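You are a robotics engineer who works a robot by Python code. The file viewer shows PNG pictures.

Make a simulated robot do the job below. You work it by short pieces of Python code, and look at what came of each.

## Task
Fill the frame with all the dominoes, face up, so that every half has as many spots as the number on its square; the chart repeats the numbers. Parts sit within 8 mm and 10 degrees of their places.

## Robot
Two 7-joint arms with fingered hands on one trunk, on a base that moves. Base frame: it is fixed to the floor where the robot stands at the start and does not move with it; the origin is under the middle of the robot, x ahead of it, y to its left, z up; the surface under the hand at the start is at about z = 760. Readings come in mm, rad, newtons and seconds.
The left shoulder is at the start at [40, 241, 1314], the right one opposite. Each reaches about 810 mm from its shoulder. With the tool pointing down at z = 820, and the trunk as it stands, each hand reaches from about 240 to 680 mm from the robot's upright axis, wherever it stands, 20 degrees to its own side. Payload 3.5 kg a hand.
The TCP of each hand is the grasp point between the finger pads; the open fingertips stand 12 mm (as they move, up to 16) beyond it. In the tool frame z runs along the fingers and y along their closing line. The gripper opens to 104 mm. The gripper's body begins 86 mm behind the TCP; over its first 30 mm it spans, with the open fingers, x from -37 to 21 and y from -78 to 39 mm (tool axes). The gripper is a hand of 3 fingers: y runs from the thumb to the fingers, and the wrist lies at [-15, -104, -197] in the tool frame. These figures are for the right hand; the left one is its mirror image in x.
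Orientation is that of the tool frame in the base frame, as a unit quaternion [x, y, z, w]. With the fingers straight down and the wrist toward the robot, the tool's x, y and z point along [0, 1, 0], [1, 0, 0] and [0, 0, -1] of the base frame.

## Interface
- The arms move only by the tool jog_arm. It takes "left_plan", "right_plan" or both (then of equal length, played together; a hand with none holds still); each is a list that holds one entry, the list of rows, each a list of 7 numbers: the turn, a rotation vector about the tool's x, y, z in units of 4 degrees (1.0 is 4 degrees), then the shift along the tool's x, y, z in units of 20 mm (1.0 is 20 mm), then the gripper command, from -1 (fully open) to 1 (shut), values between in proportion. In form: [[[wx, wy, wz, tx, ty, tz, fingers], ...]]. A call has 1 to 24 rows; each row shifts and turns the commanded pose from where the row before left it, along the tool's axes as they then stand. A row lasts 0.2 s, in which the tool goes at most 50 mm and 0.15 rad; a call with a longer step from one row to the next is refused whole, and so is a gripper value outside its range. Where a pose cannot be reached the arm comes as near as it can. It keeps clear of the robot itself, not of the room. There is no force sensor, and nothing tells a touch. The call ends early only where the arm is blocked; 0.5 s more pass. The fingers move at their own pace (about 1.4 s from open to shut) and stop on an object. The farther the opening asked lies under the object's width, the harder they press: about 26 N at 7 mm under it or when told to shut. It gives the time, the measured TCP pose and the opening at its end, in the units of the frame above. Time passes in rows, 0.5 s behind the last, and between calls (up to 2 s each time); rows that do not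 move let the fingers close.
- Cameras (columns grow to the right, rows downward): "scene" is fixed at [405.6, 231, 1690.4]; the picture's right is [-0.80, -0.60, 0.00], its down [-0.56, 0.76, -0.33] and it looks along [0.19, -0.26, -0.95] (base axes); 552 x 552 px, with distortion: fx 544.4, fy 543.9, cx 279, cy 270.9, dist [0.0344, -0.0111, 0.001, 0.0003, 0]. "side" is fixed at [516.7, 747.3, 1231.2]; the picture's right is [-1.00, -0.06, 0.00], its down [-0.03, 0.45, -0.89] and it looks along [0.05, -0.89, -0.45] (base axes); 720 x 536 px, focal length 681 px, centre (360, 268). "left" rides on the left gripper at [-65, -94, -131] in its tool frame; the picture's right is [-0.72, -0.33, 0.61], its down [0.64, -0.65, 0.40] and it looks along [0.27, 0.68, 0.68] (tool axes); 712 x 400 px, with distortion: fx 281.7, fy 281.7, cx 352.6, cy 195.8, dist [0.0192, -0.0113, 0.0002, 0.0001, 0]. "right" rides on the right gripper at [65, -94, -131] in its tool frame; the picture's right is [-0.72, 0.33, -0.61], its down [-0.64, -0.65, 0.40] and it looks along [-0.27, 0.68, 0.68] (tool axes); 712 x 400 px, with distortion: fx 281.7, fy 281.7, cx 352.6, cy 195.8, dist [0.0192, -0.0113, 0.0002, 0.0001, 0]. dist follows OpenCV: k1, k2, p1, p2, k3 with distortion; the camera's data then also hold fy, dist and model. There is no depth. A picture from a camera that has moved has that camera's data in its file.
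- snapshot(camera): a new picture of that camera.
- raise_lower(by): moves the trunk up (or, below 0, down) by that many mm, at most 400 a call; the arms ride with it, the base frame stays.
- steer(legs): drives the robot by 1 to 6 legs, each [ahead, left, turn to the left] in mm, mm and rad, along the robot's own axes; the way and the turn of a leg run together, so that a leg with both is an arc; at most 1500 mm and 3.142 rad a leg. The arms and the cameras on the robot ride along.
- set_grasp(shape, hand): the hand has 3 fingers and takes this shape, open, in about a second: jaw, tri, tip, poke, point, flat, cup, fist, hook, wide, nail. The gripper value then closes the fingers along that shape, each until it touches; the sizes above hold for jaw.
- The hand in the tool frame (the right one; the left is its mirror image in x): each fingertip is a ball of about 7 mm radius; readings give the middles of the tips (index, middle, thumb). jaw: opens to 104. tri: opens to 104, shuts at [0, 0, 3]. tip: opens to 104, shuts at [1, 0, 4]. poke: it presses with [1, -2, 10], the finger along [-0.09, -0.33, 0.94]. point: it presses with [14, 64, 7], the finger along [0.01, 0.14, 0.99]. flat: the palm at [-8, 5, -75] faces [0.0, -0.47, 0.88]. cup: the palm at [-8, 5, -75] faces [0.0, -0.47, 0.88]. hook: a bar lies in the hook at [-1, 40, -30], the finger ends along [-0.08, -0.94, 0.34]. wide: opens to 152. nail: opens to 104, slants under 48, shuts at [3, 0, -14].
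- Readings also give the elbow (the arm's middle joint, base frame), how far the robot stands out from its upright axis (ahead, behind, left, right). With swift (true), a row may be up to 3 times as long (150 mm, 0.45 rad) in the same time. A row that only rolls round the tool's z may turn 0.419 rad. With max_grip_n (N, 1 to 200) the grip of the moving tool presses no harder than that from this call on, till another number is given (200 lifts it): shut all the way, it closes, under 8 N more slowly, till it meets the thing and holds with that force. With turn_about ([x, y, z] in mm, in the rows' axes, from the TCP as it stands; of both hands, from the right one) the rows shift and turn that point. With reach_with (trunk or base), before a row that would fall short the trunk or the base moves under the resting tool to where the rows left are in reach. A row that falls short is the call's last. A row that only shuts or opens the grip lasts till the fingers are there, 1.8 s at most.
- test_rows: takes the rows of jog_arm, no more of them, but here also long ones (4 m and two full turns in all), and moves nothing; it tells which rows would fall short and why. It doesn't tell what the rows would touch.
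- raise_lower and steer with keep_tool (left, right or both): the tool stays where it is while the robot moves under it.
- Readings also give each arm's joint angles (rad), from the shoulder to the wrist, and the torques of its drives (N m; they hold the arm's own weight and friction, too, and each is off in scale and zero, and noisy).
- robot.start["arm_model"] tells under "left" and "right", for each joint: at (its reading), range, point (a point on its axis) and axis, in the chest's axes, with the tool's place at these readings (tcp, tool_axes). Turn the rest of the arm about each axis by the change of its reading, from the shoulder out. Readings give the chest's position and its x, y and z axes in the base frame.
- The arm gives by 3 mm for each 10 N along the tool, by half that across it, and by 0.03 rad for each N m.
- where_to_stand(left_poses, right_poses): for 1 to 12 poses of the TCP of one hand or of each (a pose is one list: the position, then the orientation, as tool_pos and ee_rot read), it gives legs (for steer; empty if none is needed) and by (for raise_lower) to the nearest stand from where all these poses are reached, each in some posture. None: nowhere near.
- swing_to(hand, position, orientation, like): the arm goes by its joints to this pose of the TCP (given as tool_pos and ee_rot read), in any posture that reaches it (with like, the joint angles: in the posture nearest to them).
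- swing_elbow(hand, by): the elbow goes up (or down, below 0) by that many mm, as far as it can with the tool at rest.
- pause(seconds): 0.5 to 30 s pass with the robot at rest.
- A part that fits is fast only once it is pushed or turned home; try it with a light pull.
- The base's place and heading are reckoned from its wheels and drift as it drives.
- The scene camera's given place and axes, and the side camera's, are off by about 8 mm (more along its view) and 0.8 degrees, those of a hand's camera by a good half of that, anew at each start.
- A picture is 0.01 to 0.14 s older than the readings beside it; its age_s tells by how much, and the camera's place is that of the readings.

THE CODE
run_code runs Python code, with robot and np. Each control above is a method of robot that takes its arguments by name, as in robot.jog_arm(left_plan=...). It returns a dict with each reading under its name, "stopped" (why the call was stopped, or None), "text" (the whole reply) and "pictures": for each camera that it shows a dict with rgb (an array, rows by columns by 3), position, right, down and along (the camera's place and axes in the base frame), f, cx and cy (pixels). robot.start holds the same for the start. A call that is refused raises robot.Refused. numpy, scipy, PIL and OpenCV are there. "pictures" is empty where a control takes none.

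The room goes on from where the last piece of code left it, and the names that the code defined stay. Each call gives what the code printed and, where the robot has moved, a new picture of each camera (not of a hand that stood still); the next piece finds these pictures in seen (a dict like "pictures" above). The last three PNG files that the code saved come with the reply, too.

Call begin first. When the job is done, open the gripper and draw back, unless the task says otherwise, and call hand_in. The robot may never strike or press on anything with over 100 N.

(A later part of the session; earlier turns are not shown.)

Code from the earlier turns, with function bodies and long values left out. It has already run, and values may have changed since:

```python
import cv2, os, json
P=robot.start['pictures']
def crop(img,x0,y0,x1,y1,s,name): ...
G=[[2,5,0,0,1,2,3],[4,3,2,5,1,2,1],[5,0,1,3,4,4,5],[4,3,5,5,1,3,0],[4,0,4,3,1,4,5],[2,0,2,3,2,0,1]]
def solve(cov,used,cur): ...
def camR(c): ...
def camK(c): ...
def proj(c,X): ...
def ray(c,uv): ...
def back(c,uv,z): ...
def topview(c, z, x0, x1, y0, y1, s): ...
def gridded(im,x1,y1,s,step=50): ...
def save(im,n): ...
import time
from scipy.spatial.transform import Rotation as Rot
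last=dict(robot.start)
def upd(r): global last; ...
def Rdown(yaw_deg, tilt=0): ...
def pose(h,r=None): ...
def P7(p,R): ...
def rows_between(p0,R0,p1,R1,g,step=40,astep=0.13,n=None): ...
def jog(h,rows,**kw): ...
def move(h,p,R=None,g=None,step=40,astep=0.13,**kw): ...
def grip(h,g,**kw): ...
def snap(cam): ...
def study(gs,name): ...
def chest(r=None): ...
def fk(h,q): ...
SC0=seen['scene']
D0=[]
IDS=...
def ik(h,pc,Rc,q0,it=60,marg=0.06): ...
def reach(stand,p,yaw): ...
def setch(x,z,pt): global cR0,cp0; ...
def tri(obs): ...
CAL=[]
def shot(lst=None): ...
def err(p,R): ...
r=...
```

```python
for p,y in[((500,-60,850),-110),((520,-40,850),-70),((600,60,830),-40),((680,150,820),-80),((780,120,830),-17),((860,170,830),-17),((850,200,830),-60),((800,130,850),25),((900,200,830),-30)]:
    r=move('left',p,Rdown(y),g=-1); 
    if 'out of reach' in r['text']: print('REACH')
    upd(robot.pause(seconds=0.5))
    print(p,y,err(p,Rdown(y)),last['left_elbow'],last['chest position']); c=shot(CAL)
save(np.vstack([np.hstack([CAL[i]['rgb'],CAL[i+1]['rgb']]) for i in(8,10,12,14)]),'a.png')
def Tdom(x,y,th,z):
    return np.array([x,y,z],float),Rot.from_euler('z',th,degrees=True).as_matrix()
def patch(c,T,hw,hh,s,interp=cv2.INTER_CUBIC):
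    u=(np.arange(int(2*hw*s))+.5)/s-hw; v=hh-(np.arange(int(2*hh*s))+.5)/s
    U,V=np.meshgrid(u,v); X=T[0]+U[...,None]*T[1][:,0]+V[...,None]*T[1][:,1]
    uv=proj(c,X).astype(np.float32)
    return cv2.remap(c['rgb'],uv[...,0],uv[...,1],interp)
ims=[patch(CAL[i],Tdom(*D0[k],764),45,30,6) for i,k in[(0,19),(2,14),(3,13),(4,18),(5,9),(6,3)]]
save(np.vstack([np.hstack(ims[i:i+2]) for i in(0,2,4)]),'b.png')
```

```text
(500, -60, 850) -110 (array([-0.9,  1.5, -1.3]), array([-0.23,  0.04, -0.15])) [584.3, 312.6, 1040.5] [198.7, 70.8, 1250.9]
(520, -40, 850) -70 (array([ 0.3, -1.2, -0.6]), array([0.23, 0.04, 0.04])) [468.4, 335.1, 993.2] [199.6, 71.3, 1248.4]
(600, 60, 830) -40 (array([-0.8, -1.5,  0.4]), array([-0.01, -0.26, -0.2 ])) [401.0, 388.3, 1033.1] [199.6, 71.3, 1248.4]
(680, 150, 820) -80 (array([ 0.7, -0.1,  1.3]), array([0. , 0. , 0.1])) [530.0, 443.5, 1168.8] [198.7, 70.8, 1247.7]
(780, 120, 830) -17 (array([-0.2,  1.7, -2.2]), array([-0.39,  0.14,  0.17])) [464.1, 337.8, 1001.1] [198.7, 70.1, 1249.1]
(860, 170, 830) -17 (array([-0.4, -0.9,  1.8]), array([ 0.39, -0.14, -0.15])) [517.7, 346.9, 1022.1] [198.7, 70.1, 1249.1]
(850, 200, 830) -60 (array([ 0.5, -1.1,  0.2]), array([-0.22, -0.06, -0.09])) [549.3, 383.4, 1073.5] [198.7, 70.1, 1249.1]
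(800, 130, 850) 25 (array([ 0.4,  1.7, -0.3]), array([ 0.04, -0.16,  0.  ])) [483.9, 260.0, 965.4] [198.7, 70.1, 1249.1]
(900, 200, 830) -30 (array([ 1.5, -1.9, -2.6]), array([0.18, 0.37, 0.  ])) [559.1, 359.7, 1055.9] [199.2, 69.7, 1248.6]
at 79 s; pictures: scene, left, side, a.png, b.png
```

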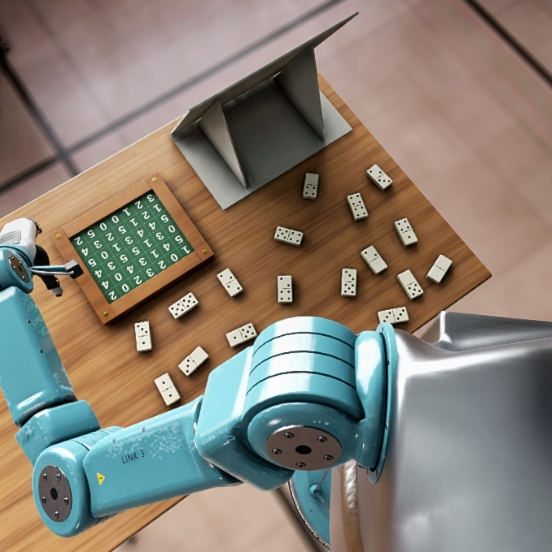

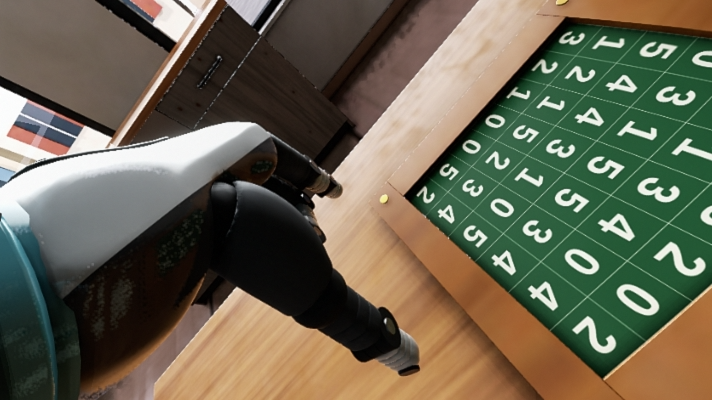

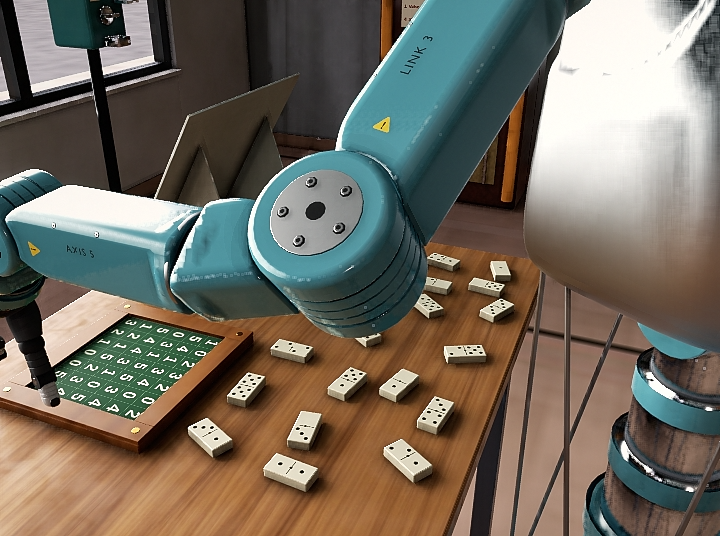

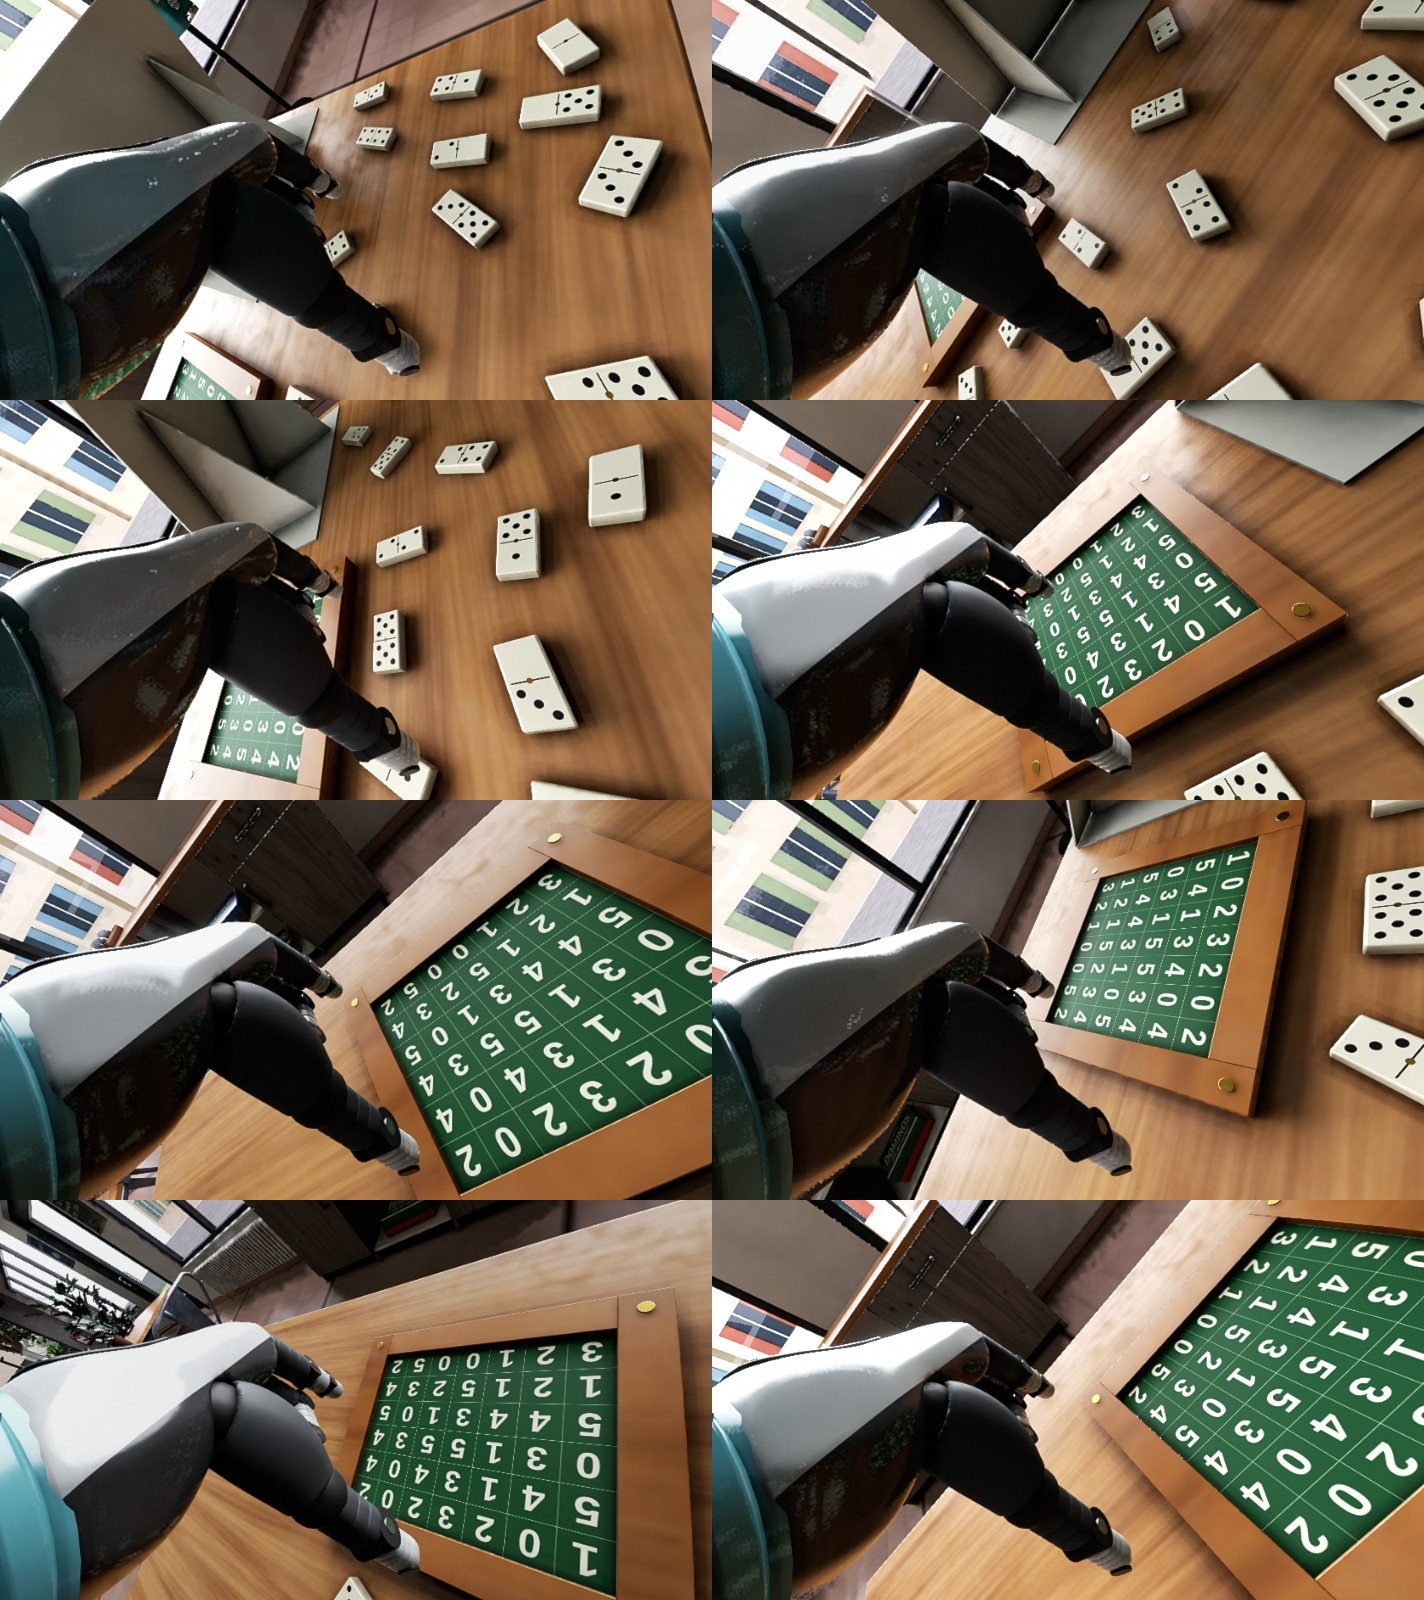

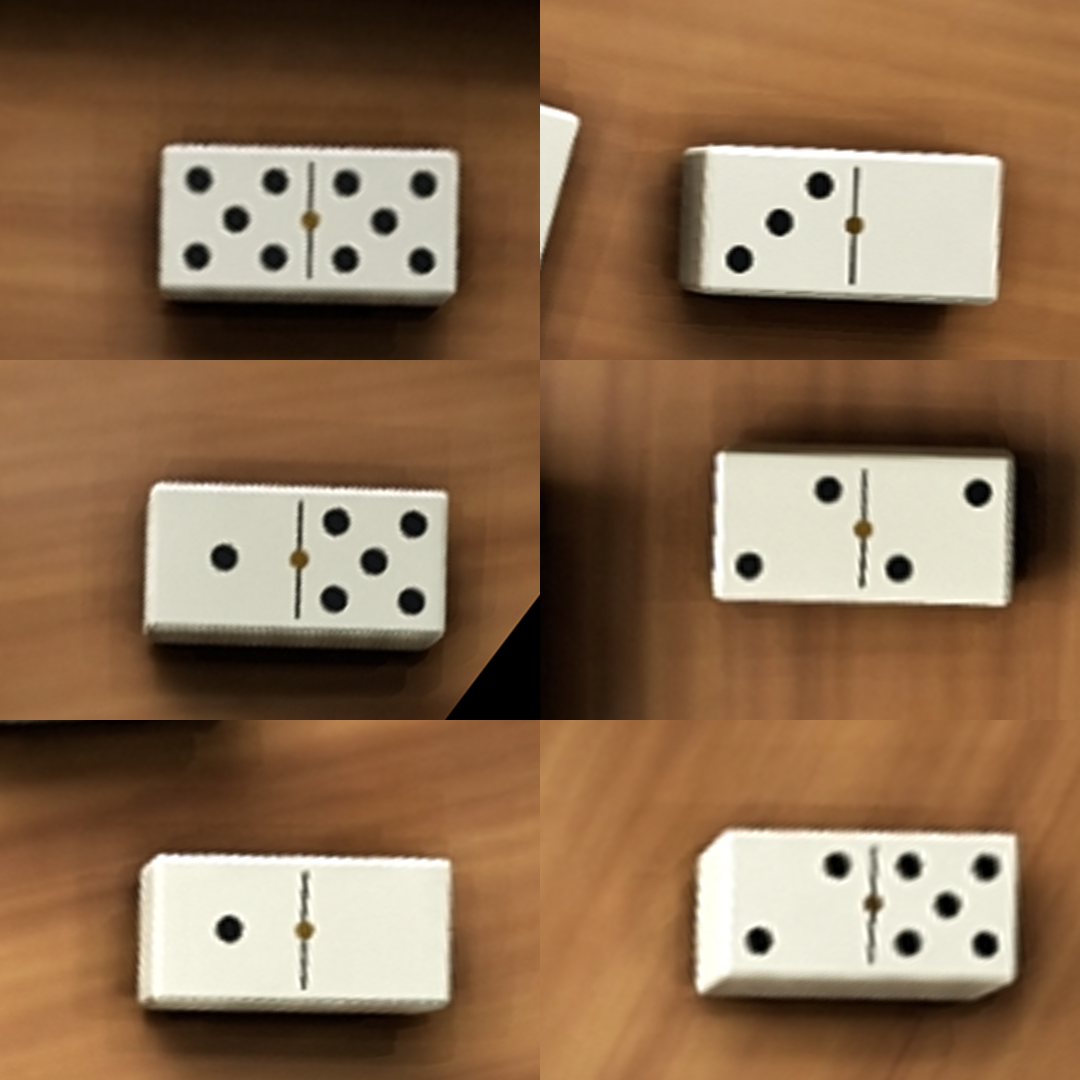

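```python
from scipy import ndimage as ndi
from scipy.optimize import least_squares
PAT={0:[],1:[(0,0)],2:[(-1,-1),(1,1)],3:[(-1,-1),(0,0),(1,1)],4:[(-1,-1),(1,1),(-1,1),(1,-1)],5:[(-1,-1),(1,1),(-1,1),(1,-1),(0,0)]}
HH,AA=12.3,6.4
def pipco(idn): return np.array([(sg,a,b) for sg,n in zip((-1,1),idn) for a,b in PAT[n]],float).reshape(-1,3)
def pips(idn,h=None,a=None):
    k=pipco(idn); h=h or HH; a=a or AA
    return np.c_[k[:,0]*h+k[:,1]*a,k[:,2]*a,np.zeros(len(k))]
def templ(idn,s,ang=0,hw=28,hh=16):
    u=(np.arange(int(2*hw*s))+.5)/s-hw; v=hh-(np.arange(int(2*hh*s))+.5)/s
    U0,V0=np.meshgrid(u,v); ca,sa=np.cos(np.radians(ang)),np.sin(np.radians(ang)); U=ca*U0+sa*V0; V=-sa*U0+ca*V0
    t=np.where((abs(U)<24.3)&(abs(V)<12.1),1.,0.3)
    for p in pips(idn): t[np.hypot(U-p[0],V-p[1])<2.2]=0
    t[(abs(U)<0.45)&(abs(V)<9.7)]=0.1; t[np.hypot(U,V)<1.5]=0.1
    return cv2.GaussianBlur(t.astype(np.float32),(0,0),0.5*s)
def coarse(c,T,idn,rng=14,angs=(-6,-3,0,3,6),s=2):
    g=patch(c,T,28+rng,16+rng,s)[...,2].astype(np.float32); best=(-1,)
    for a in angs:
        m=cv2.matchTemplate(g,templ(idn,s,a),cv2.TM_CCOEFF_NORMED); _,mx,_,l=cv2.minMaxLoc(m)
        if mx>best[0]: best=(mx,l[0]/s-rng,rng-l[1]/s,a)
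    return best[0],(T[0]+T[1]@[best[1],best[2],0],T[1]@Rot.from_euler('z',best[3],degrees=True).as_matrix())
def inimg(c,uv,m=3):
    H,W=c['rgb'].shape[:2]; uv=np.asarray(uv).reshape(-1,2)
    return bool(((uv[:,0]>m)&(uv[:,0]<W-1-m)&(uv[:,1]>m)&(uv[:,1]<H-1-m)).all())
def pipfind(c,T,idn,tol=2.5):
    s=6; hw,hh=28,16; g=patch(c,T,hw,hh,s).astype(np.float32)[...,1]
    u=(np.arange(int(2*hw*s))+.5)/s-hw; v=hh-(np.arange(int(2*hh*s))+.5)/s; U,V=np.meshgrid(u,v); out=[]
    for j,p in enumerate(pips(idn)):
        q=p[:2].copy(); ok=True
        for it in range(5):
            d=np.hypot(U-q[0],V-q[1]); ring=g[(d>3.2)&(d<4.2)]
            if len(ring)<20: ok=False;break
            bg=np.median(ring); lo=g[d<3].min()
            w=np.clip(((bg-g)/(bg-lo+1e-6)-0.3)/0.4,0,1)*(d<3.6)
            if w.sum()<10: ok=False;break
            q=np.array([(w*U).sum(),(w*V).sum()])/w.sum()
        if not ok: continue
        area=w.sum()/s/s; X=T[0]+T[1]@[q[0],q[1],0]
        if lo<0.55*bg and 9<area<26 and np.hypot(*(q-p[:2]))<tol and np.percentile(ring,6)>0.72*bg and inimg(c,proj(c,X),6):
            out.append((j,proj(c,X)))
    return out
OBS=[]
ALL=CAL+[SC0,P['side']]
for i,c in enumerate(ALL):
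    got=[]
    for k in range(21):
        T=Tdom(*D0[k],763); uv=proj(c,T[0])
        if not inimg(c,uv,10) or (i<len(CAL) and np.linalg.norm(T[0]-c['position'])>400): continue
        sc,T2=coarse(c,T,IDS[k],rng=16 if i<=len(CAL) else 26)
        if sc<0.7: continue
        o=pipfind(c,T2,IDS[k])
        if len(o): got.append((k,len(o)))
        OBS+=[(i,k,j,uv) for j,uv in o]
    print(i,got)
# frame top view
FT=Tdom(840,92,-17.5,762)
save(np.vstack([np.hstack([patch(CAL[i],(FT[0],FT[1]@Rot.from_euler('z',-90,degrees=True).as_matrix()),135,120,2.5) for i in j]) for j in((1,12),(13,14))]),'a.png')
```

```text
0 [(19, 10), (20, 4)]
1 []
2 [(14, 3), (15, 2), (18, 2), (19, 10), (20, 4)]
3 [(13, 6), (14, 3), (18, 4), (19, 10), (20, 4)]
4 [(14, 2), (18, 4), (19, 10)]
5 [(3, 6), (7, 8), (9, 1), (12, 6), (13, 6), (16, 9), (18, 4)]
6 [(1, 6), (2, 5), (3, 7), (5, 2), (7, 8), (9, 1), (12, 6)]
7 [(1, 6), (2, 5), (3, 7), (4, 5), (5, 2), (7, 8), (16, 9)]
8 [(1, 6), (2, 5), (4, 5), (5, 2), (7, 8), (10, 8)]
9 [(12, 6), (16, 9), (17, 4), (18, 4)]
10 [(9, 1), (13, 6), (14, 3), (18, 4), (19, 10)]
11 []
12 []
13 [(19, 6)]
14 []
15 []
16 [(1, 6), (2, 5), (3, 7), (4, 5), (5, 2), (6, 7), (7, 8), (8, 3), (9, 1), (10, 8), (11, 5), (12, 6), (13, 6), (14, 3), (15, 2), (16, 9), (17, 4), (18, 4), (19, 10), (20, 4)]
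17 [(1, 6), (2, 5), (3, 7), (4, 5), (5, 2), (6, 7), (7, 8), (8, 3), (9, 1), (10, 7), (11, 4), (12, 6), (13, 6), (14, 3), (15, 2), (16, 9), (17, 2), (18, 4), (19, 10), (20, 4)]
at 79 s; pictures: a.png
```

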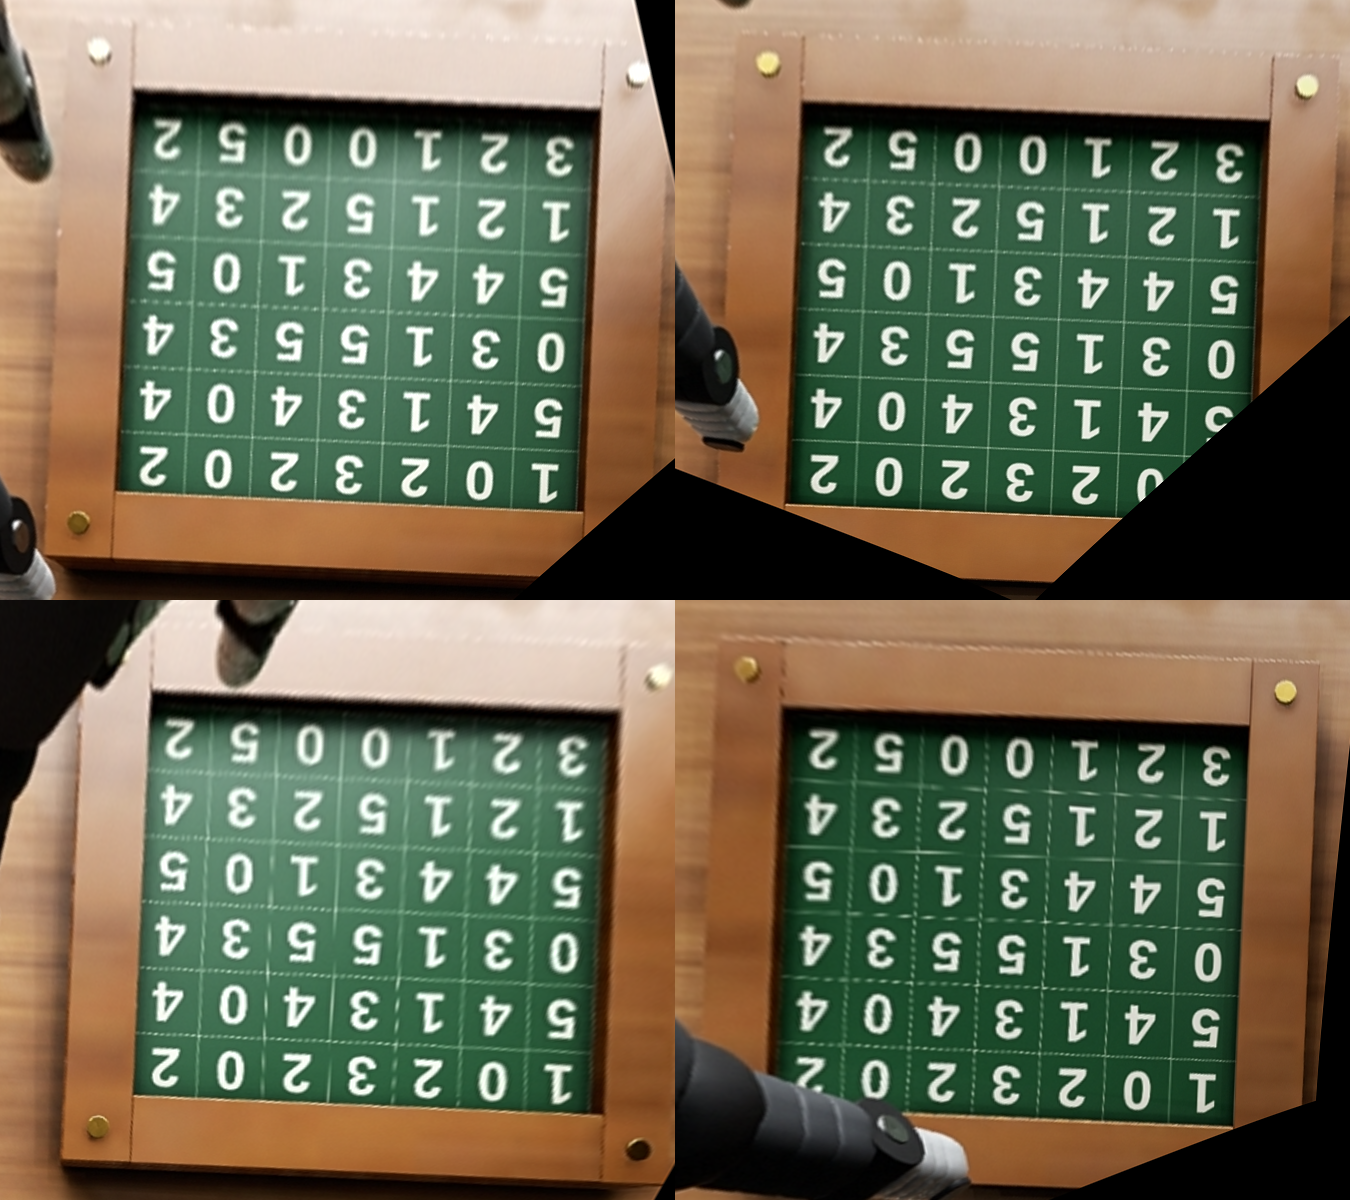

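```python
def Tfr(x,y,th,z): return Tdom(x,y,th-90,z)   # X to the right, Y away from the robot
FR0=(838,88,-19.7,762); PITCH=26.1
def cellXY(r,c,p=None): p=p or PITCH; return np.array([(c-3)*p,(2.5-r)*p,0.])
def digitfind(c,T,coarse_=True,cells=None):
    s=3; hw,hh=115,100; im=patch(c,T,hw,hh,s).astype(np.float32)
    u=(np.arange(int(2*hw*s))+.5)/s-hw; v=hh-(np.arange(int(2*hh*s))+.5)/s; U,V=np.meshgrid(u,v)
    green=((im[...,1]>im[...,0]*1.15)&(im[...,1]>im[...,2])&(im[...,1]>25)).astype(np.uint8)
    if green.sum()<3000: return []
    hull=ndi.binary_fill_holes(cv2.morphologyEx(green,cv2.MORPH_CLOSE,np.ones((5,5),np.uint8)))
    g=im[...,0]; bg=cv2.GaussianBlur(cv2.erode(g,np.ones((21,21),np.uint8)),(0,0),5); fg=cv2.GaussianBlur(cv2.dilate(g,np.ones((31,31),np.uint8)),(0,0),5)
    w=np.clip((g-bg)/(np.maximum(fg-bg,60)),0,1); b=cv2.morphologyEx(((w>0.5)&hull).astype(np.uint8),cv2.MORPH_OPEN,np.ones((3,3),np.uint8))
    lab,n=ndi.label(b); pts=[]
    for i,sl in enumerate(ndi.find_objects(lab)):
        hgt=(sl[0].stop-sl[0].start)/s; wid=(sl[1].stop-sl[1].start)/s
        if 14<hgt<20 and 8.5<wid<15:
            m=ndi.binary_dilation(lab==i+1,iterations=2); ww=np.clip((w-0.3)/0.4,0,1)*m
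            pts.append([(ww*U).sum()/ww.sum(),(ww*V).sum()/ww.sum()])
    if len(pts)<1: return []
    pts=np.array(pts); C=np.array([cellXY(r,cc)[:2] for r in range(6) for cc in range(7)])
    off=np.angle(np.exp(2j*np.pi*(pts-C[0])/PITCH).mean(0))/2/np.pi*PITCH if coarse_ else 0
    out=[]
    for p in pts:
        d=np.linalg.norm(C+off-p,axis=1); j=d.argmin(); X=T[0]+T[1]@[p[0],p[1],0]
        if d[j]<5 and inimg(c,proj(c,X),16) and (cells is None or (j//7,j%7) in cells): out.append((j,proj(c,X)))
    return out
DOBS=[]
for i,c in enumerate(ALL):
    if i in(5,6,7,8,9,10): continue
    T=Tfr(*FR0)
    if i==16: T=Tfr(842,92,-18,762)
    if i==17: T=Tfr(828,90,-18,762)
    o=digitfind(c,T); print(i,len(o),end='; '); DOBS+=[(i,j,uv) for j,uv in o]
MOUNT_R=None
def corr(c,he,dp=None):
    c=dict(c); Rc=camR(c); U_,_,V_=np.linalg.svd(Rc); Rc=U_@V_
    pos=c['position']+Rc.T@he[3:]; Rc=Rot.from_rotvec(he[:3]).as_matrix()@Rc
    if dp is not None:
        dR=Rot.from_rotvec(dp[:3]).as_matrix(); o=c.get('tp',pos)
        pos=o+dR@(pos-o)+dp[3:]; Rc=Rc@dR.T
    c['position']=pos; c['right'],c['down'],c['along']=Rc; return c
NI=len(ALL); NC=len(CAL)
def unpack(x):
    he=x[:6]; dp=x[6:6+6*NI].reshape(-1,6); o=6+6*NI
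    dm=x[o:o+63].reshape(-1,3); o+=63
    return he,dp,dm,x[o:o+3],x[o+3:o+8],x[o+8:o+20].reshape(6,2),x[o+20:o+22]
x0=np.r_[np.zeros(6+6*NI),np.ravel(D0),763,12.3,6.4,FR0,PITCH,np.zeros(12),0,0]
oi=np.array([o[0] for o in OBS]+[o[0] for o in DOBS]); ouv=np.array([o[-1] for o in OBS+DOBS])
ok_=np.array([o[1] for o in OBS]); oc=np.array([pipco(IDS[o[1]])[o[2]] for o in OBS]); dj=np.array([o[1] for o in DOBS]); dg=np.ravel(G)[dj]
def res(x,full=False):
    he,dp,dm,(zt,h,a),fr,do,tl=unpack(x)
    lu=oc[:,0]*h+oc[:,1]*a; lv=oc[:,2]*a; th=np.radians(dm[ok_,2])
    X=np.c_[dm[ok_,0]+lu*np.cos(th)-lv*np.sin(th),dm[ok_,1]+lu*np.sin(th)+lv*np.cos(th),np.full(len(th),zt)]
    T=Tfr(*fr[:4]); L=np.c_[(dj%7-3)*fr[4]+do[dg,0],(2.5-dj//7)*fr[4]+do[dg,1],np.zeros(len(dj))]
    X=np.vstack([X,T[0]+L@T[1].T]); X[:,2]+=tl[0]*(X[:,0]-700)/1000+tl[1]*(X[:,1]-100)/1000; r=np.zeros_like(ouv)
    for i in range(NI):
        m=oi==i
        if m.any(): r[m]=proj(corr(ALL[i],he if i<NC else np.zeros(6),dp[i]),X[m])-ouv[m]
    if full: return r
    sg=np.tile([.002]*3+[.5]*3,(NI,1)); sg[NC:]=[.03]*3+[20]*3
    return np.r_[r.ravel()/0.25,(dp/sg).ravel(),he/([.01]*3+[5]*3),do[0]/0.01,(dm[0]-D0[0])/10,tl/2]
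t0=time.time()
S=least_squares(res,x0,loss='soft_l1',f_scale=2,x_scale='jac',max_nfev=40)
he,dp,dm,zha,fr,do,tl=unpack(S.x); r=res(S.x,True)
np.set_printoptions(precision=3,suppress=True,linewidth=150)
print(time.time()-t0,'he',np.degrees(he[:3]),he[3:],'zha',zha,'frame',fr,'tilt',tl); print(do.T)
for i in range(NI): print(i,(oi==i).sum(),np.sqrt((r[oi==i]**2).mean()).round(2) if (oi==i).any() else '',np.degrees(dp[i,:3]).round(2),dp[i,3:].round(2))
cov=np.linalg.pinv(S.jac.T@S.jac); sd=np.sqrt(np.diag(cov)); print(unpack(sd)[0],unpack(sd)[3],unpack(sd)[4])
```

```text
0 42; 1 42; 2 30; 3 27; 4 38; 11 34; 12 33; 13 42; 14 35; 15 31; 16 36; 17 32; 46.75610423088074 he [0.098 0.092 0.214] [0.446 0.391 0.164] zha [771.599  11.976   6.188] frame [826.797  91.284 -19.64  772.669  24.745] tilt [-0.522  0.597]
[[ 0.    -0.08   0.016 -0.619 -0.652  0.085]
 [ 0.     0.895  0.339  0.157  0.296 -0.156]]
0 56 0.07 [ 0.02 -0.04  0.03] [0.05 0.66 0.18]
1 42 0.07 [ 0.04 -0.05  0.11] [ 0.9  -0.01  0.13]
2 51 0.11 [-0.01 -0.07 -0.07] [ 0.68 -0.09  0.88]
3 54 0.13 [-0.05  0.02  0.02] [-1.57  0.   -0.23]
4 54 0.09 [-0.03 -0.05  0.05] [-0.23 -0.39 -0.27]
5 40 0.05 [-0.05  0.04 -0.12] [-0.41 -1.05 -0.25]
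6 35 0.05 [-0.01  0.08 -0.01] [-0.76 -0.13  0.15]
7 42 0.04 [ 0.02 -0.12  0.02] [0.35 0.11 0.28]
8 34 0.04 [-0.02 -0.01  0.02] [0.92 0.36 0.52]
9 23 0.05 [-0.04  0.04  0.  ] [-0.28  0.17 -0.27]
10 24 0.05 [ 0.08  0.02 -0.02] [ 0.37  0.53 -0.22]
11 34 0.08 [ 0.01  0.02 -0.  ] [-0.46 -0.17 -0.24]
12 33 0.08 [ 0.04  0.02 -0.01] [ 0.2  -0.38  0.19]
13 48 0.07 [0.06 0.   0.05] [-0.48 -0.42 -0.49]
14 35 0.1 [-0.04  0.04 -0.02] [ 0.52  0.3  -0.95]
15 31 0.1 [-0.01 -0.07 -0.05] [-0.12  0.31  0.61]
16 141 0.05 [ 0.7   0.38 -0.94] [  2.87 -10.54  -5.41]
17 133 0.09 [-0.26  0.43 -0.39] [12.6  -4.97  3.82]
[0.001 0.001 0.001 2.881 1.913 3.18 ] [4.691 0.018 0.011] [0.337 0.335 0.067 4.691 0.029]
at 79 s; pictures: none, as the robot has not moved
```

```python
HE=he.copy(); HH,AA=zha[1],zha[2]; PITCH=fr[4]; DO=do.copy(); DM=dm.copy(); ZT=zha[0]; FR=fr[:4].copy()
CC=[corr(ALL[i],he if i<NC else np.zeros(6),dp[i]) for i in range(NI)]
DPS=dp[NC].copy(); DPD=dp[NC+1].copy()
TF=Tfr(*FR); TF[0][2]+=tl[0]*(FR[0]-700)/1000+tl[1]*(FR[1]-100)/1000
def edge(c,T,p0,p1,nrm,rng=4,chan=0,sign=0,n=30):
    # strongest edge along the normal, for n points of a segment in frame T; returns image points
    ts=np.linspace(0,1,n)[:,None]; B=np.array(p0)*(1-ts)+np.array(p1)*ts; o=np.arange(-rng,rng,0.1)
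    L=B[:,None,:]+o[None,:,None]*np.array(nrm,float); uv=proj(c,T[0]+L@T[1].T).astype(np.float32)
    im=cv2.remap(c['rgb'].astype(np.float32),uv[...,0],uv[...,1],cv2.INTER_LINEAR)
    return o,im,uv
rows=[]
def walls(z):
    ims=[]
    for i in(1,12,13,14,15,0):
        T=(TF[0]+[0,0,z],TF[1]); im=patch(CC[i],T,125,110,2.2)
        ims.append(im)
    return np.vstack([np.hstack(ims[:3]),np.hstack(ims[3:])])
# per view: offset of each inner top edge when seen on the floor plane, and the camera place in the frame's axes
E={'L':[],'R':[],'N':[],'F':[]}
for i in(0,1,2,3,4,11,12,13,14,15,16):
    c=CC[i]; cl=TF[1].T@(c['position']-TF[0])
    for nm,ax,sg,d in(('L',0,-1,87.5),('R',0,1,87.5),('N',1,-1,75),('F',1,1,75)):
        z=8; p0=np.array([-50,-50,z*1.]);p1=np.array([50,50,z*1.]); p0[ax]=p1[ax]=sg*d; nr=np.zeros(3); nr[ax]=sg
        o,im,uv=edge(c,TF,p0,p1,nr,6)
        okm=np.array([inimg(c,u) for u in uv])
        if okm.sum()<8: continue
        pr=np.median(im[okm][...,0],0); gr=np.gradient(ndi.gaussian_filter1d(pr,3)); j=gr.argmax()
        w=np.clip(gr-gr[j]*0.5,0,None)*(abs(o-o[j])<1.5); e=d+(w*o).sum()/w.sum()
        slope=(e-sg*cl[ax])/(cl[2]-z); E[nm].append((i,e,slope,gr[j]))
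for nm,v in E.items():
    v=np.array(v); print(nm); print(v.T)
save(walls(8),'a.png')
```

```text
L
[[ 0.     1.     2.     3.     4.    11.    12.    13.    14.    15.    16.   ]
 [85.883 85.67  88.623 84.785 82.763 83.499 85.432 87.463 84.035 86.53  86.466]
 [ 0.307  0.328 -0.18   0.588  1.217  0.782  0.387 -0.197  0.847  0.036  0.117]
 [ 5.544  8.289  0.853  6.771  3.906  0.044  6.883  7.718  4.331  9.863  3.76 ]]
R
[[ 0.     1.     2.     3.     4.    11.    12.    13.    14.    15.    16.   ]
 [85.251 84.421 82.737 85.726 87.6   86.046 84.64  82.574 86.255 83.431 85.738]
 [ 0.383  0.619  1.13   0.31  -0.32   0.169  0.552  1.142  0.011  0.92   0.074]
 [ 6.641  8.239  5.672  8.727  7.897  8.328  7.915  4.503  8.96   8.522  2.674]]
N
[[ 0.     1.     2.     3.     4.    11.    12.    13.    14.    16.   ]
 [75.418 75.405 77.115 77.438 75.472 75.266 74.2   74.908 73.311 74.968]
 [-0.478 -0.44  -0.979 -1.142 -0.521 -0.4   -0.073 -0.3    0.059 -0.401]
 [ 7.174 11.808  4.934  3.7    7.754 11.86  19.13  13.025 12.414  3.416]]
F
[[ 0.     1.     2.     3.     4.    11.    12.    13.    14.    15.    16.   ]
 [71.068 70.513 69.87  69.831 70.549 70.63  71.757 70.915 72.465 71.992 72.632]
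 [ 1.068  1.253  1.794  1.917  1.29   1.218  0.88   1.111  0.675  0.804  0.564]
 [ 5.969  8.199  4.259  3.667  7.048  7.659  8.931  7.67   7.728 10.509  4.643]]
at 79 s; pictures: a.png
```

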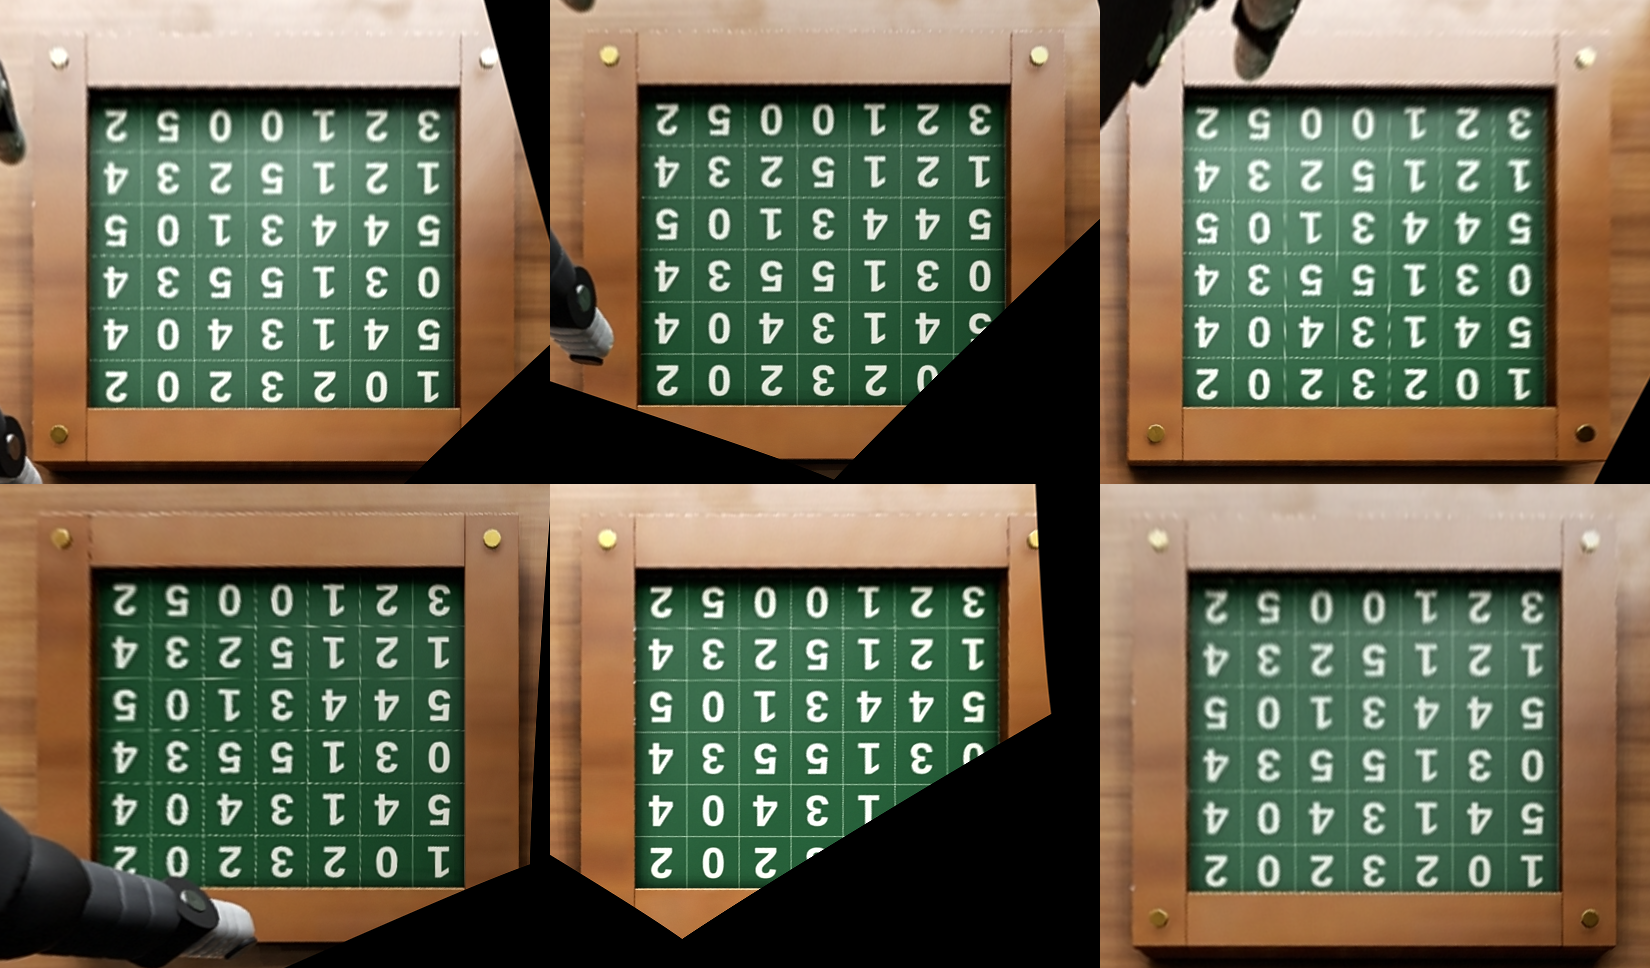

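```python
def Tk(k): return Tdom(DM[k,0],DM[k,1],DM[k,2],ZT+tl[0]*(DM[k,0]-700)/1000+tl[1]*(DM[k,1]-100)/1000)
ims=[]
for i,k in[(5,12),(10,18),(10,12),(2,19),(8,5),(6,7),(7,1),(9,16)]:
    T=Tk(k); cl=T[1].T@(CC[i]['position']-T[0]); 
    if abs(cl[1])>abs(cl[0]): n=np.array([0,np.sign(cl[1]),0.]); d=12
    else: n=np.array([np.sign(cl[0]),0,0.]); d=24
    nw=T[1]@n; zz=np.array([0,0,1.]); Tv=(T[0]+nw*d-zz*5,np.c_[np.cross(zz,nw),zz,nw])
    im=patch(CC[i],Tv,28,12,9).copy()
    for z in(0,-8,-10,-12): cv2.line(im,(0,int((12-5-z)*9)),(60,int((12-5-z)*9)),(0,255,255),1); cv2.line(im,(444,int((12-5-z)*9)),(503,int((12-5-z)*9)),(0,255,255),1)
    ims.append(im); print(i,k,cl.round())
save(np.vstack([np.hstack(ims[i:i+2]) for i in(0,2,4,6)]),'a.png')
im=patch(CC[2],Tk(14),28,16,16).copy(); cv2.rectangle(im,(4*16,4*16),(52*16,28*16),(0,255,255),1)
im2=patch(CC[5],Tk(9),28,16,16).copy(); cv2.rectangle(im2,(4*16,4*16),(52*16,28*16),(0,255,255),1)
save(np.vstack([im,im2]),'b.png')
print(np.c_[np.arange(21),DM])
```

```text
5 12 [171. -87. 198.]
10 18 [ 105. -162.  180.]
10 12 [ 163. -174.  180.]
2 19 [-141. -103.  189.]
8 5 [  93. -141.  208.]
6 7 [ 149. -158.  201.]
7 1 [-154.  -19.  207.]
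9 16 [  66. -192.  189.]
[[   0.     367.538 -200.201   91.414]
 [   1.     378.296  -71.552 -133.32 ]
 [   2.     384.695 -137.605  153.89 ]
 [   3.     431.938   38.243 -172.725]
 [   4.     442.822 -217.759  147.253]
 [   5.     460.479 -139.466  157.933]
 [   6.     473.118  157.095 -115.957]
 [   7.     473.618  -78.051  120.661]
 [   8.     504.321  228.242  128.808]
 [   9.     514.707  104.852 -108.802]
 [  10.     541.78  -209.58   142.891]
 [  11.     541.094 -284.11   165.015]
 [  12.     558.226   -2.471  126.605]
 [  13.     571.194  107.245 -119.465]
 [  14.     610.007  189.677 -100.235]
 [  15.     616.179  250.886  156.515]
 [  16.     610.955  -87.975 -160.48 ]
 [  17.     635.751 -194.816  117.383]
 [  18.     643.811   44.286  160.188]
 [  19.     684.052  124.545 -107.556]
 [  20.     705.773  205.983  135.865]]
at 79 s; pictures: a.png, b.png
```

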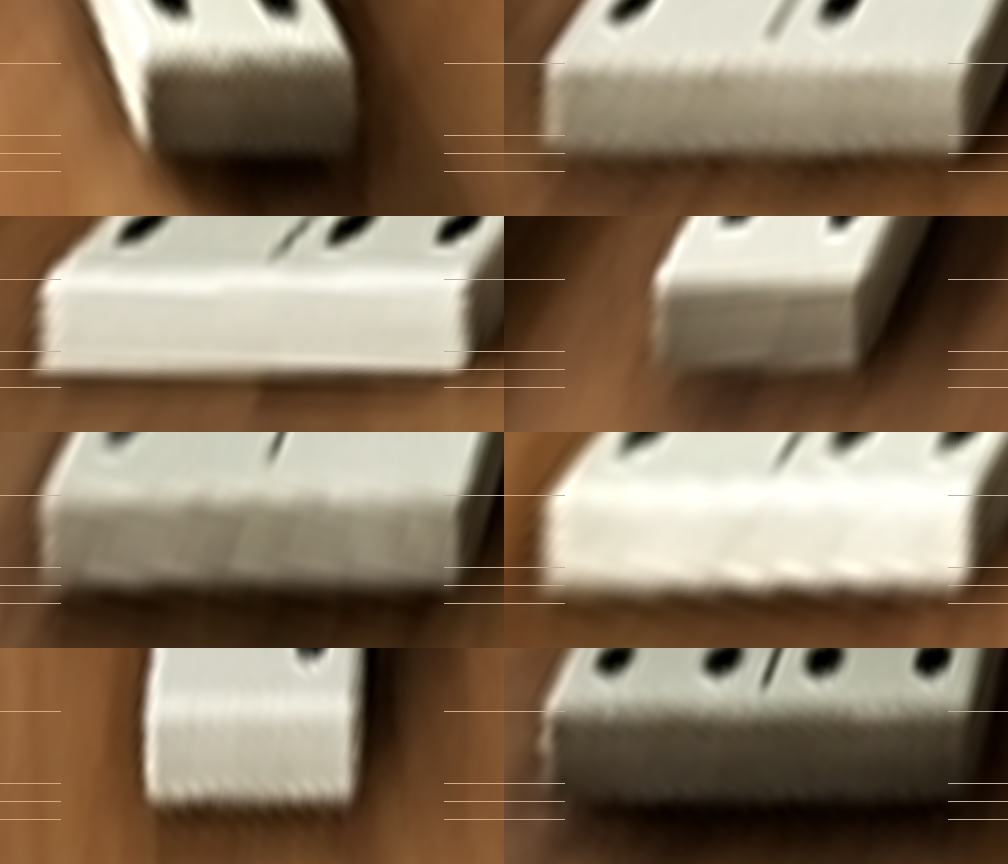

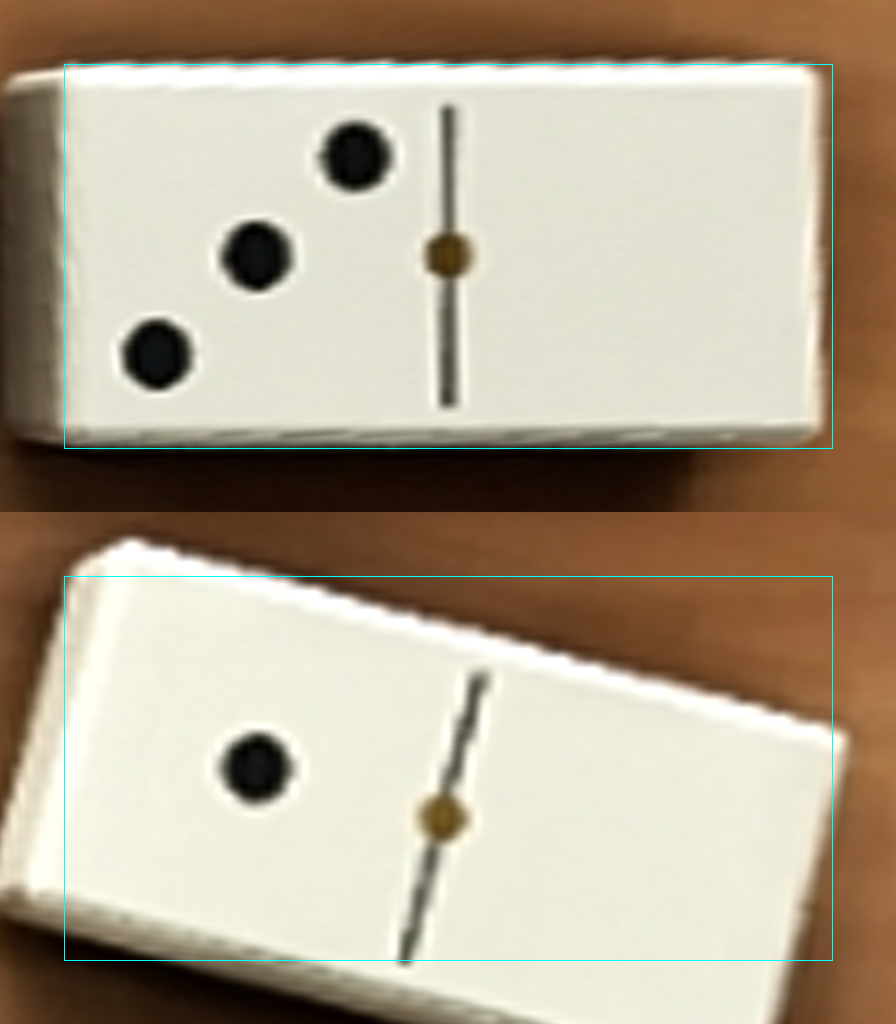

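```python
from scipy.special import erf
TH=10.0
def orth(M):
    U_,_,V_=np.linalg.svd(M); return U_@V_
# tool pose as implied by the picture's own camera data
_c=CAL[0]
RM=orth(np.mean([camR(c)@Rot.from_quat(c['tq']).as_matrix() for c in CAL],0))   # cam<-tool
PM=np.mean([Rot.from_quat(c['tq']).inv().apply(c['position']-c['tp']) for c in CAL],0)
print(RM,PM)
def look():
    c=dict(robot.snapshot(camera='left')['pictures']['left'])
    Rt=orth(camR(c)).T@RM; c['tR']=Rt; c['tp']=c['position']-Rt@PM
    return corr(c,HE)
def smooth(d,sg): return 0.5*(1+erf(d/(sg*1.41421)))
def photo_setup(c,T,inset=1.6,sub=1):
    cor=np.array([[-24,-12,0],[24,-12,0],[24,12,0],[-24,12,0.]]); uv=proj(c,T[0]+cor@T[1].T); H,W=c['rgb'].shape[:2]
    x0,y0=np.maximum(np.floor(uv.min(0)).astype(int),0); x1,y1=np.minimum(np.ceil(uv.max(0)).astype(int),[W-1,H-1])
    if x1-x0<4 or y1-y0<4: return None
    xx,yy=np.meshgrid(np.arange(x0,x1+1),np.arange(y0,y1+1)); px=np.c_[xx.ravel(),yy.ravel()]
    r=ray(c,px); L=hit(c,r,T); m=(abs(L[:,0])<24-inset)&(abs(L[:,1])<12-inset)&(np.hypot(L[:,0],L[:,1])>2.3)
    if c.get('mask') is not None: m&=~c['mask'][px[:,1],px[:,0]]
    if m.sum()<60: return None
    I=c['rgb'][px[m,1],px[m,0]].astype(float).mean(1); mmpx=np.sqrt(48*24/cv2.contourArea(uv.astype(np.float32)))
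    return r[m],I,mmpx,m.sum()*mmpx**2/(45*21)
def hit(c,r,T):
    o=T[1].T@(c['position']-T[0]); d=r@T[1]; return o+d*(-o[2]/d[:,2])[:,None]
def basis(L,idn,sg):
    u,v=L[:,0],L[:,1]; pp=np.zeros(len(u))
    for p in pips(idn): pp+=smooth(2.25-np.hypot(u-p[0],v-p[1]),sg)
    ln=(smooth(u+0.45,sg)-smooth(u-0.45,sg))*smooth(9.6-abs(v),sg)
    return pp,ln
def Tadd(T,x):
    x=np.r_[x,np.zeros(6-len(x))]   # du,dv,dyaw(deg),dz,rx,ry (deg)
    return T[0]+T[1]@[x[0],x[1],x[3]],T[1]@Rot.from_rotvec(np.radians([x[4],x[5],x[2]])).as_matrix()
def fitdom(c,T,idn,dof=3,prior=(3,6,6),stages=(1.6,0.8,0),extra=None):
    T0=T; x=np.zeros(dof); info=None
    for st in stages:
        su=photo_setup(c,Tadd(T0,x),inset=1.6+st)
        if su is None: return T0,dict(q=0,cov=0)
        r,I,mmpx,cov=su; sg=max(st,0.55*mmpx); w0=np.percentile(I,65)
        L=hit(c,r,Tadd(T0,x)); pp,ln=basis(L,idn,1.0)
        keep=~((I<0.7*w0)&(pp<0.03)&(ln<0.02)) if st<1 else np.ones(len(I),bool)
        r=r[keep]; I=I[keep]/w0; wt=np.ones(len(I))
        def f(x,ret=False):
            L=hit(c,r,Tadd(T0,x)); pp,ln=basis(L,idn,sg)
            A=np.c_[1-pp,(1-pp)*L[:,0]/24,(1-pp)*L[:,1]/12,pp+1e-9,ln]
            co=np.linalg.lstsq(A*wt[:,None],I*wt,rcond=None)[0]; e=(A@co-I)
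            if ret: return e,co
            ex=[] if extra is None or st>0 else extra(Tadd(T0,x))
            return np.r_[e*wt/0.06,x[:3]/[6,6,10],x[3:]/np.array(prior)[:dof-3],ex]
        for rep in range(2):
            S=least_squares(f,x,diff_step=None,max_nfev=12); x=S.x; e,co=f(x,True); wt=1/np.sqrt(1+(e/0.15)**2)
    sd=np.sqrt(np.diag(np.linalg.inv(S.jac.T@S.jac)))
    return Tadd(T0,x),dict(q=float(np.sqrt((e**2).mean())),cov=cov*keep.mean(),x=x,sd=sd,co=co,n=len(e))
def xyth(T): return np.array([T[0][0],T[0][1],np.degrees(np.arctan2(T[1][1,0],T[1][0,0]))])
DM[9,2]=-123.5; DM[0]=[358,-193,90.5]
for k in(9,0,14,19,18):
    for i in range(NI):
        T=Tk(k)
        if not inimg(CC[i],proj(CC[i],T[0]),25) or (i<NC and np.linalg.norm(T[0]-CC[i]['position'])>330): continue
        sc,T2=coarse(CC[i],T,IDS[k],rng=6)
        if sc<0.7: continue
        T3,inf=fitdom(CC[i],T2,IDS[k]); print(k,i,xyth(T3),round(inf['q'],3),round(inf['cov'],2),inf['sd'])
        if k in(0,9) and i in(5,7): DM[k]=xyth(T3)
```

```text
[[-0.719 -0.326  0.614]
 [ 0.641 -0.653  0.404]
 [ 0.269  0.684  0.678]] [ -64.428  -95.112 -130.625]
9 5 [ 511.9    106.197 -123.594] 0.026 0.97 [0.01  0.026 0.1  ]
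9 6 [ 511.887  106.257 -123.888] 0.025 0.97 [0.008 0.021 0.081]
9 10 [ 511.995  106.253 -123.644] 0.025 0.97 [0.01  0.025 0.098]
9 16 [ 511.99   106.099 -123.268] 0.023 0.97 [0.09  0.317 1.458]
9 17 [ 512.122  105.846 -123.079] 0.063 0.97 [0.073 0.203 0.877]
0 8 [ 357.804 -192.156   91.119] 0.017 0.97 [0.027 0.143 0.247]
0 16 [ 358.398 -192.207   91.428] 0.025 0.98 [0.137 0.602 1.398]
0 17 [ 364.374 -193.844   85.87 ] 0.088 0.88 [0.508 1.318 5.309]
14 2 [ 609.986  189.661 -100.306] 0.034 0.97 [0.006 0.013 0.05 ]
14 3 [ 610.016  189.638 -100.281] 0.034 0.97 [0.01  0.023 0.087]
14 10 [ 609.991  189.698 -100.262] 0.033 0.97 [0.006 0.014 0.051]
14 16 [ 609.974  189.686 -100.461] 0.034 0.96 [0.06  0.118 0.474]
14 17 [609.978 189.661 -99.895] 0.083 0.97 [0.037 0.081 0.314]
19 0 [ 684.051  124.54  -107.572] 0.053 0.97 [0.006 0.007 0.026]
19 2 [ 684.065  124.592 -107.523] 0.068 0.97 [0.01  0.012 0.045]
19 3 [ 684.082  124.556 -107.591] 0.048 0.96 [0.013 0.015 0.058]
19 4 [ 684.088  124.567 -107.55 ] 0.061 0.97 [0.011 0.012 0.047]
19 10 [ 684.037  124.514 -107.545] 0.057 0.97 [0.012 0.013 0.05 ]
19 13 [ 684.05   124.554 -107.545] 0.059 0.91 [0.004 0.005 0.018]
19 16 [ 684.041  124.539 -107.775] 0.05 0.97 [0.036 0.037 0.146]
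19 17 [ 684.007  124.641 -107.424] 0.129 0.97 [0.029 0.031 0.124]
18 3 [643.817  44.304 160.187] 0.036 0.97 [0.011 0.014 0.049]
18 4 [643.756  44.305 160.199] 0.038 0.96 [0.007 0.009 0.033]
18 5 [643.802  44.293 160.042] 0.047 0.97 [0.026 0.03  0.117]
18 9 [643.83   44.277 160.194] 0.031 0.97 [0.024 0.03  0.114]
18 10 [643.831  44.211 160.083] 0.044 0.97 [0.024 0.027 0.105]
18 16 [643.829  44.309 160.281] 0.04 0.98 [0.064 0.068 0.262]
18 17 [643.896  44.157 160.256] 0.1 0.97 [0.062 0.058 0.222]
at 79 s; pictures: none, as the robot has not moved
```

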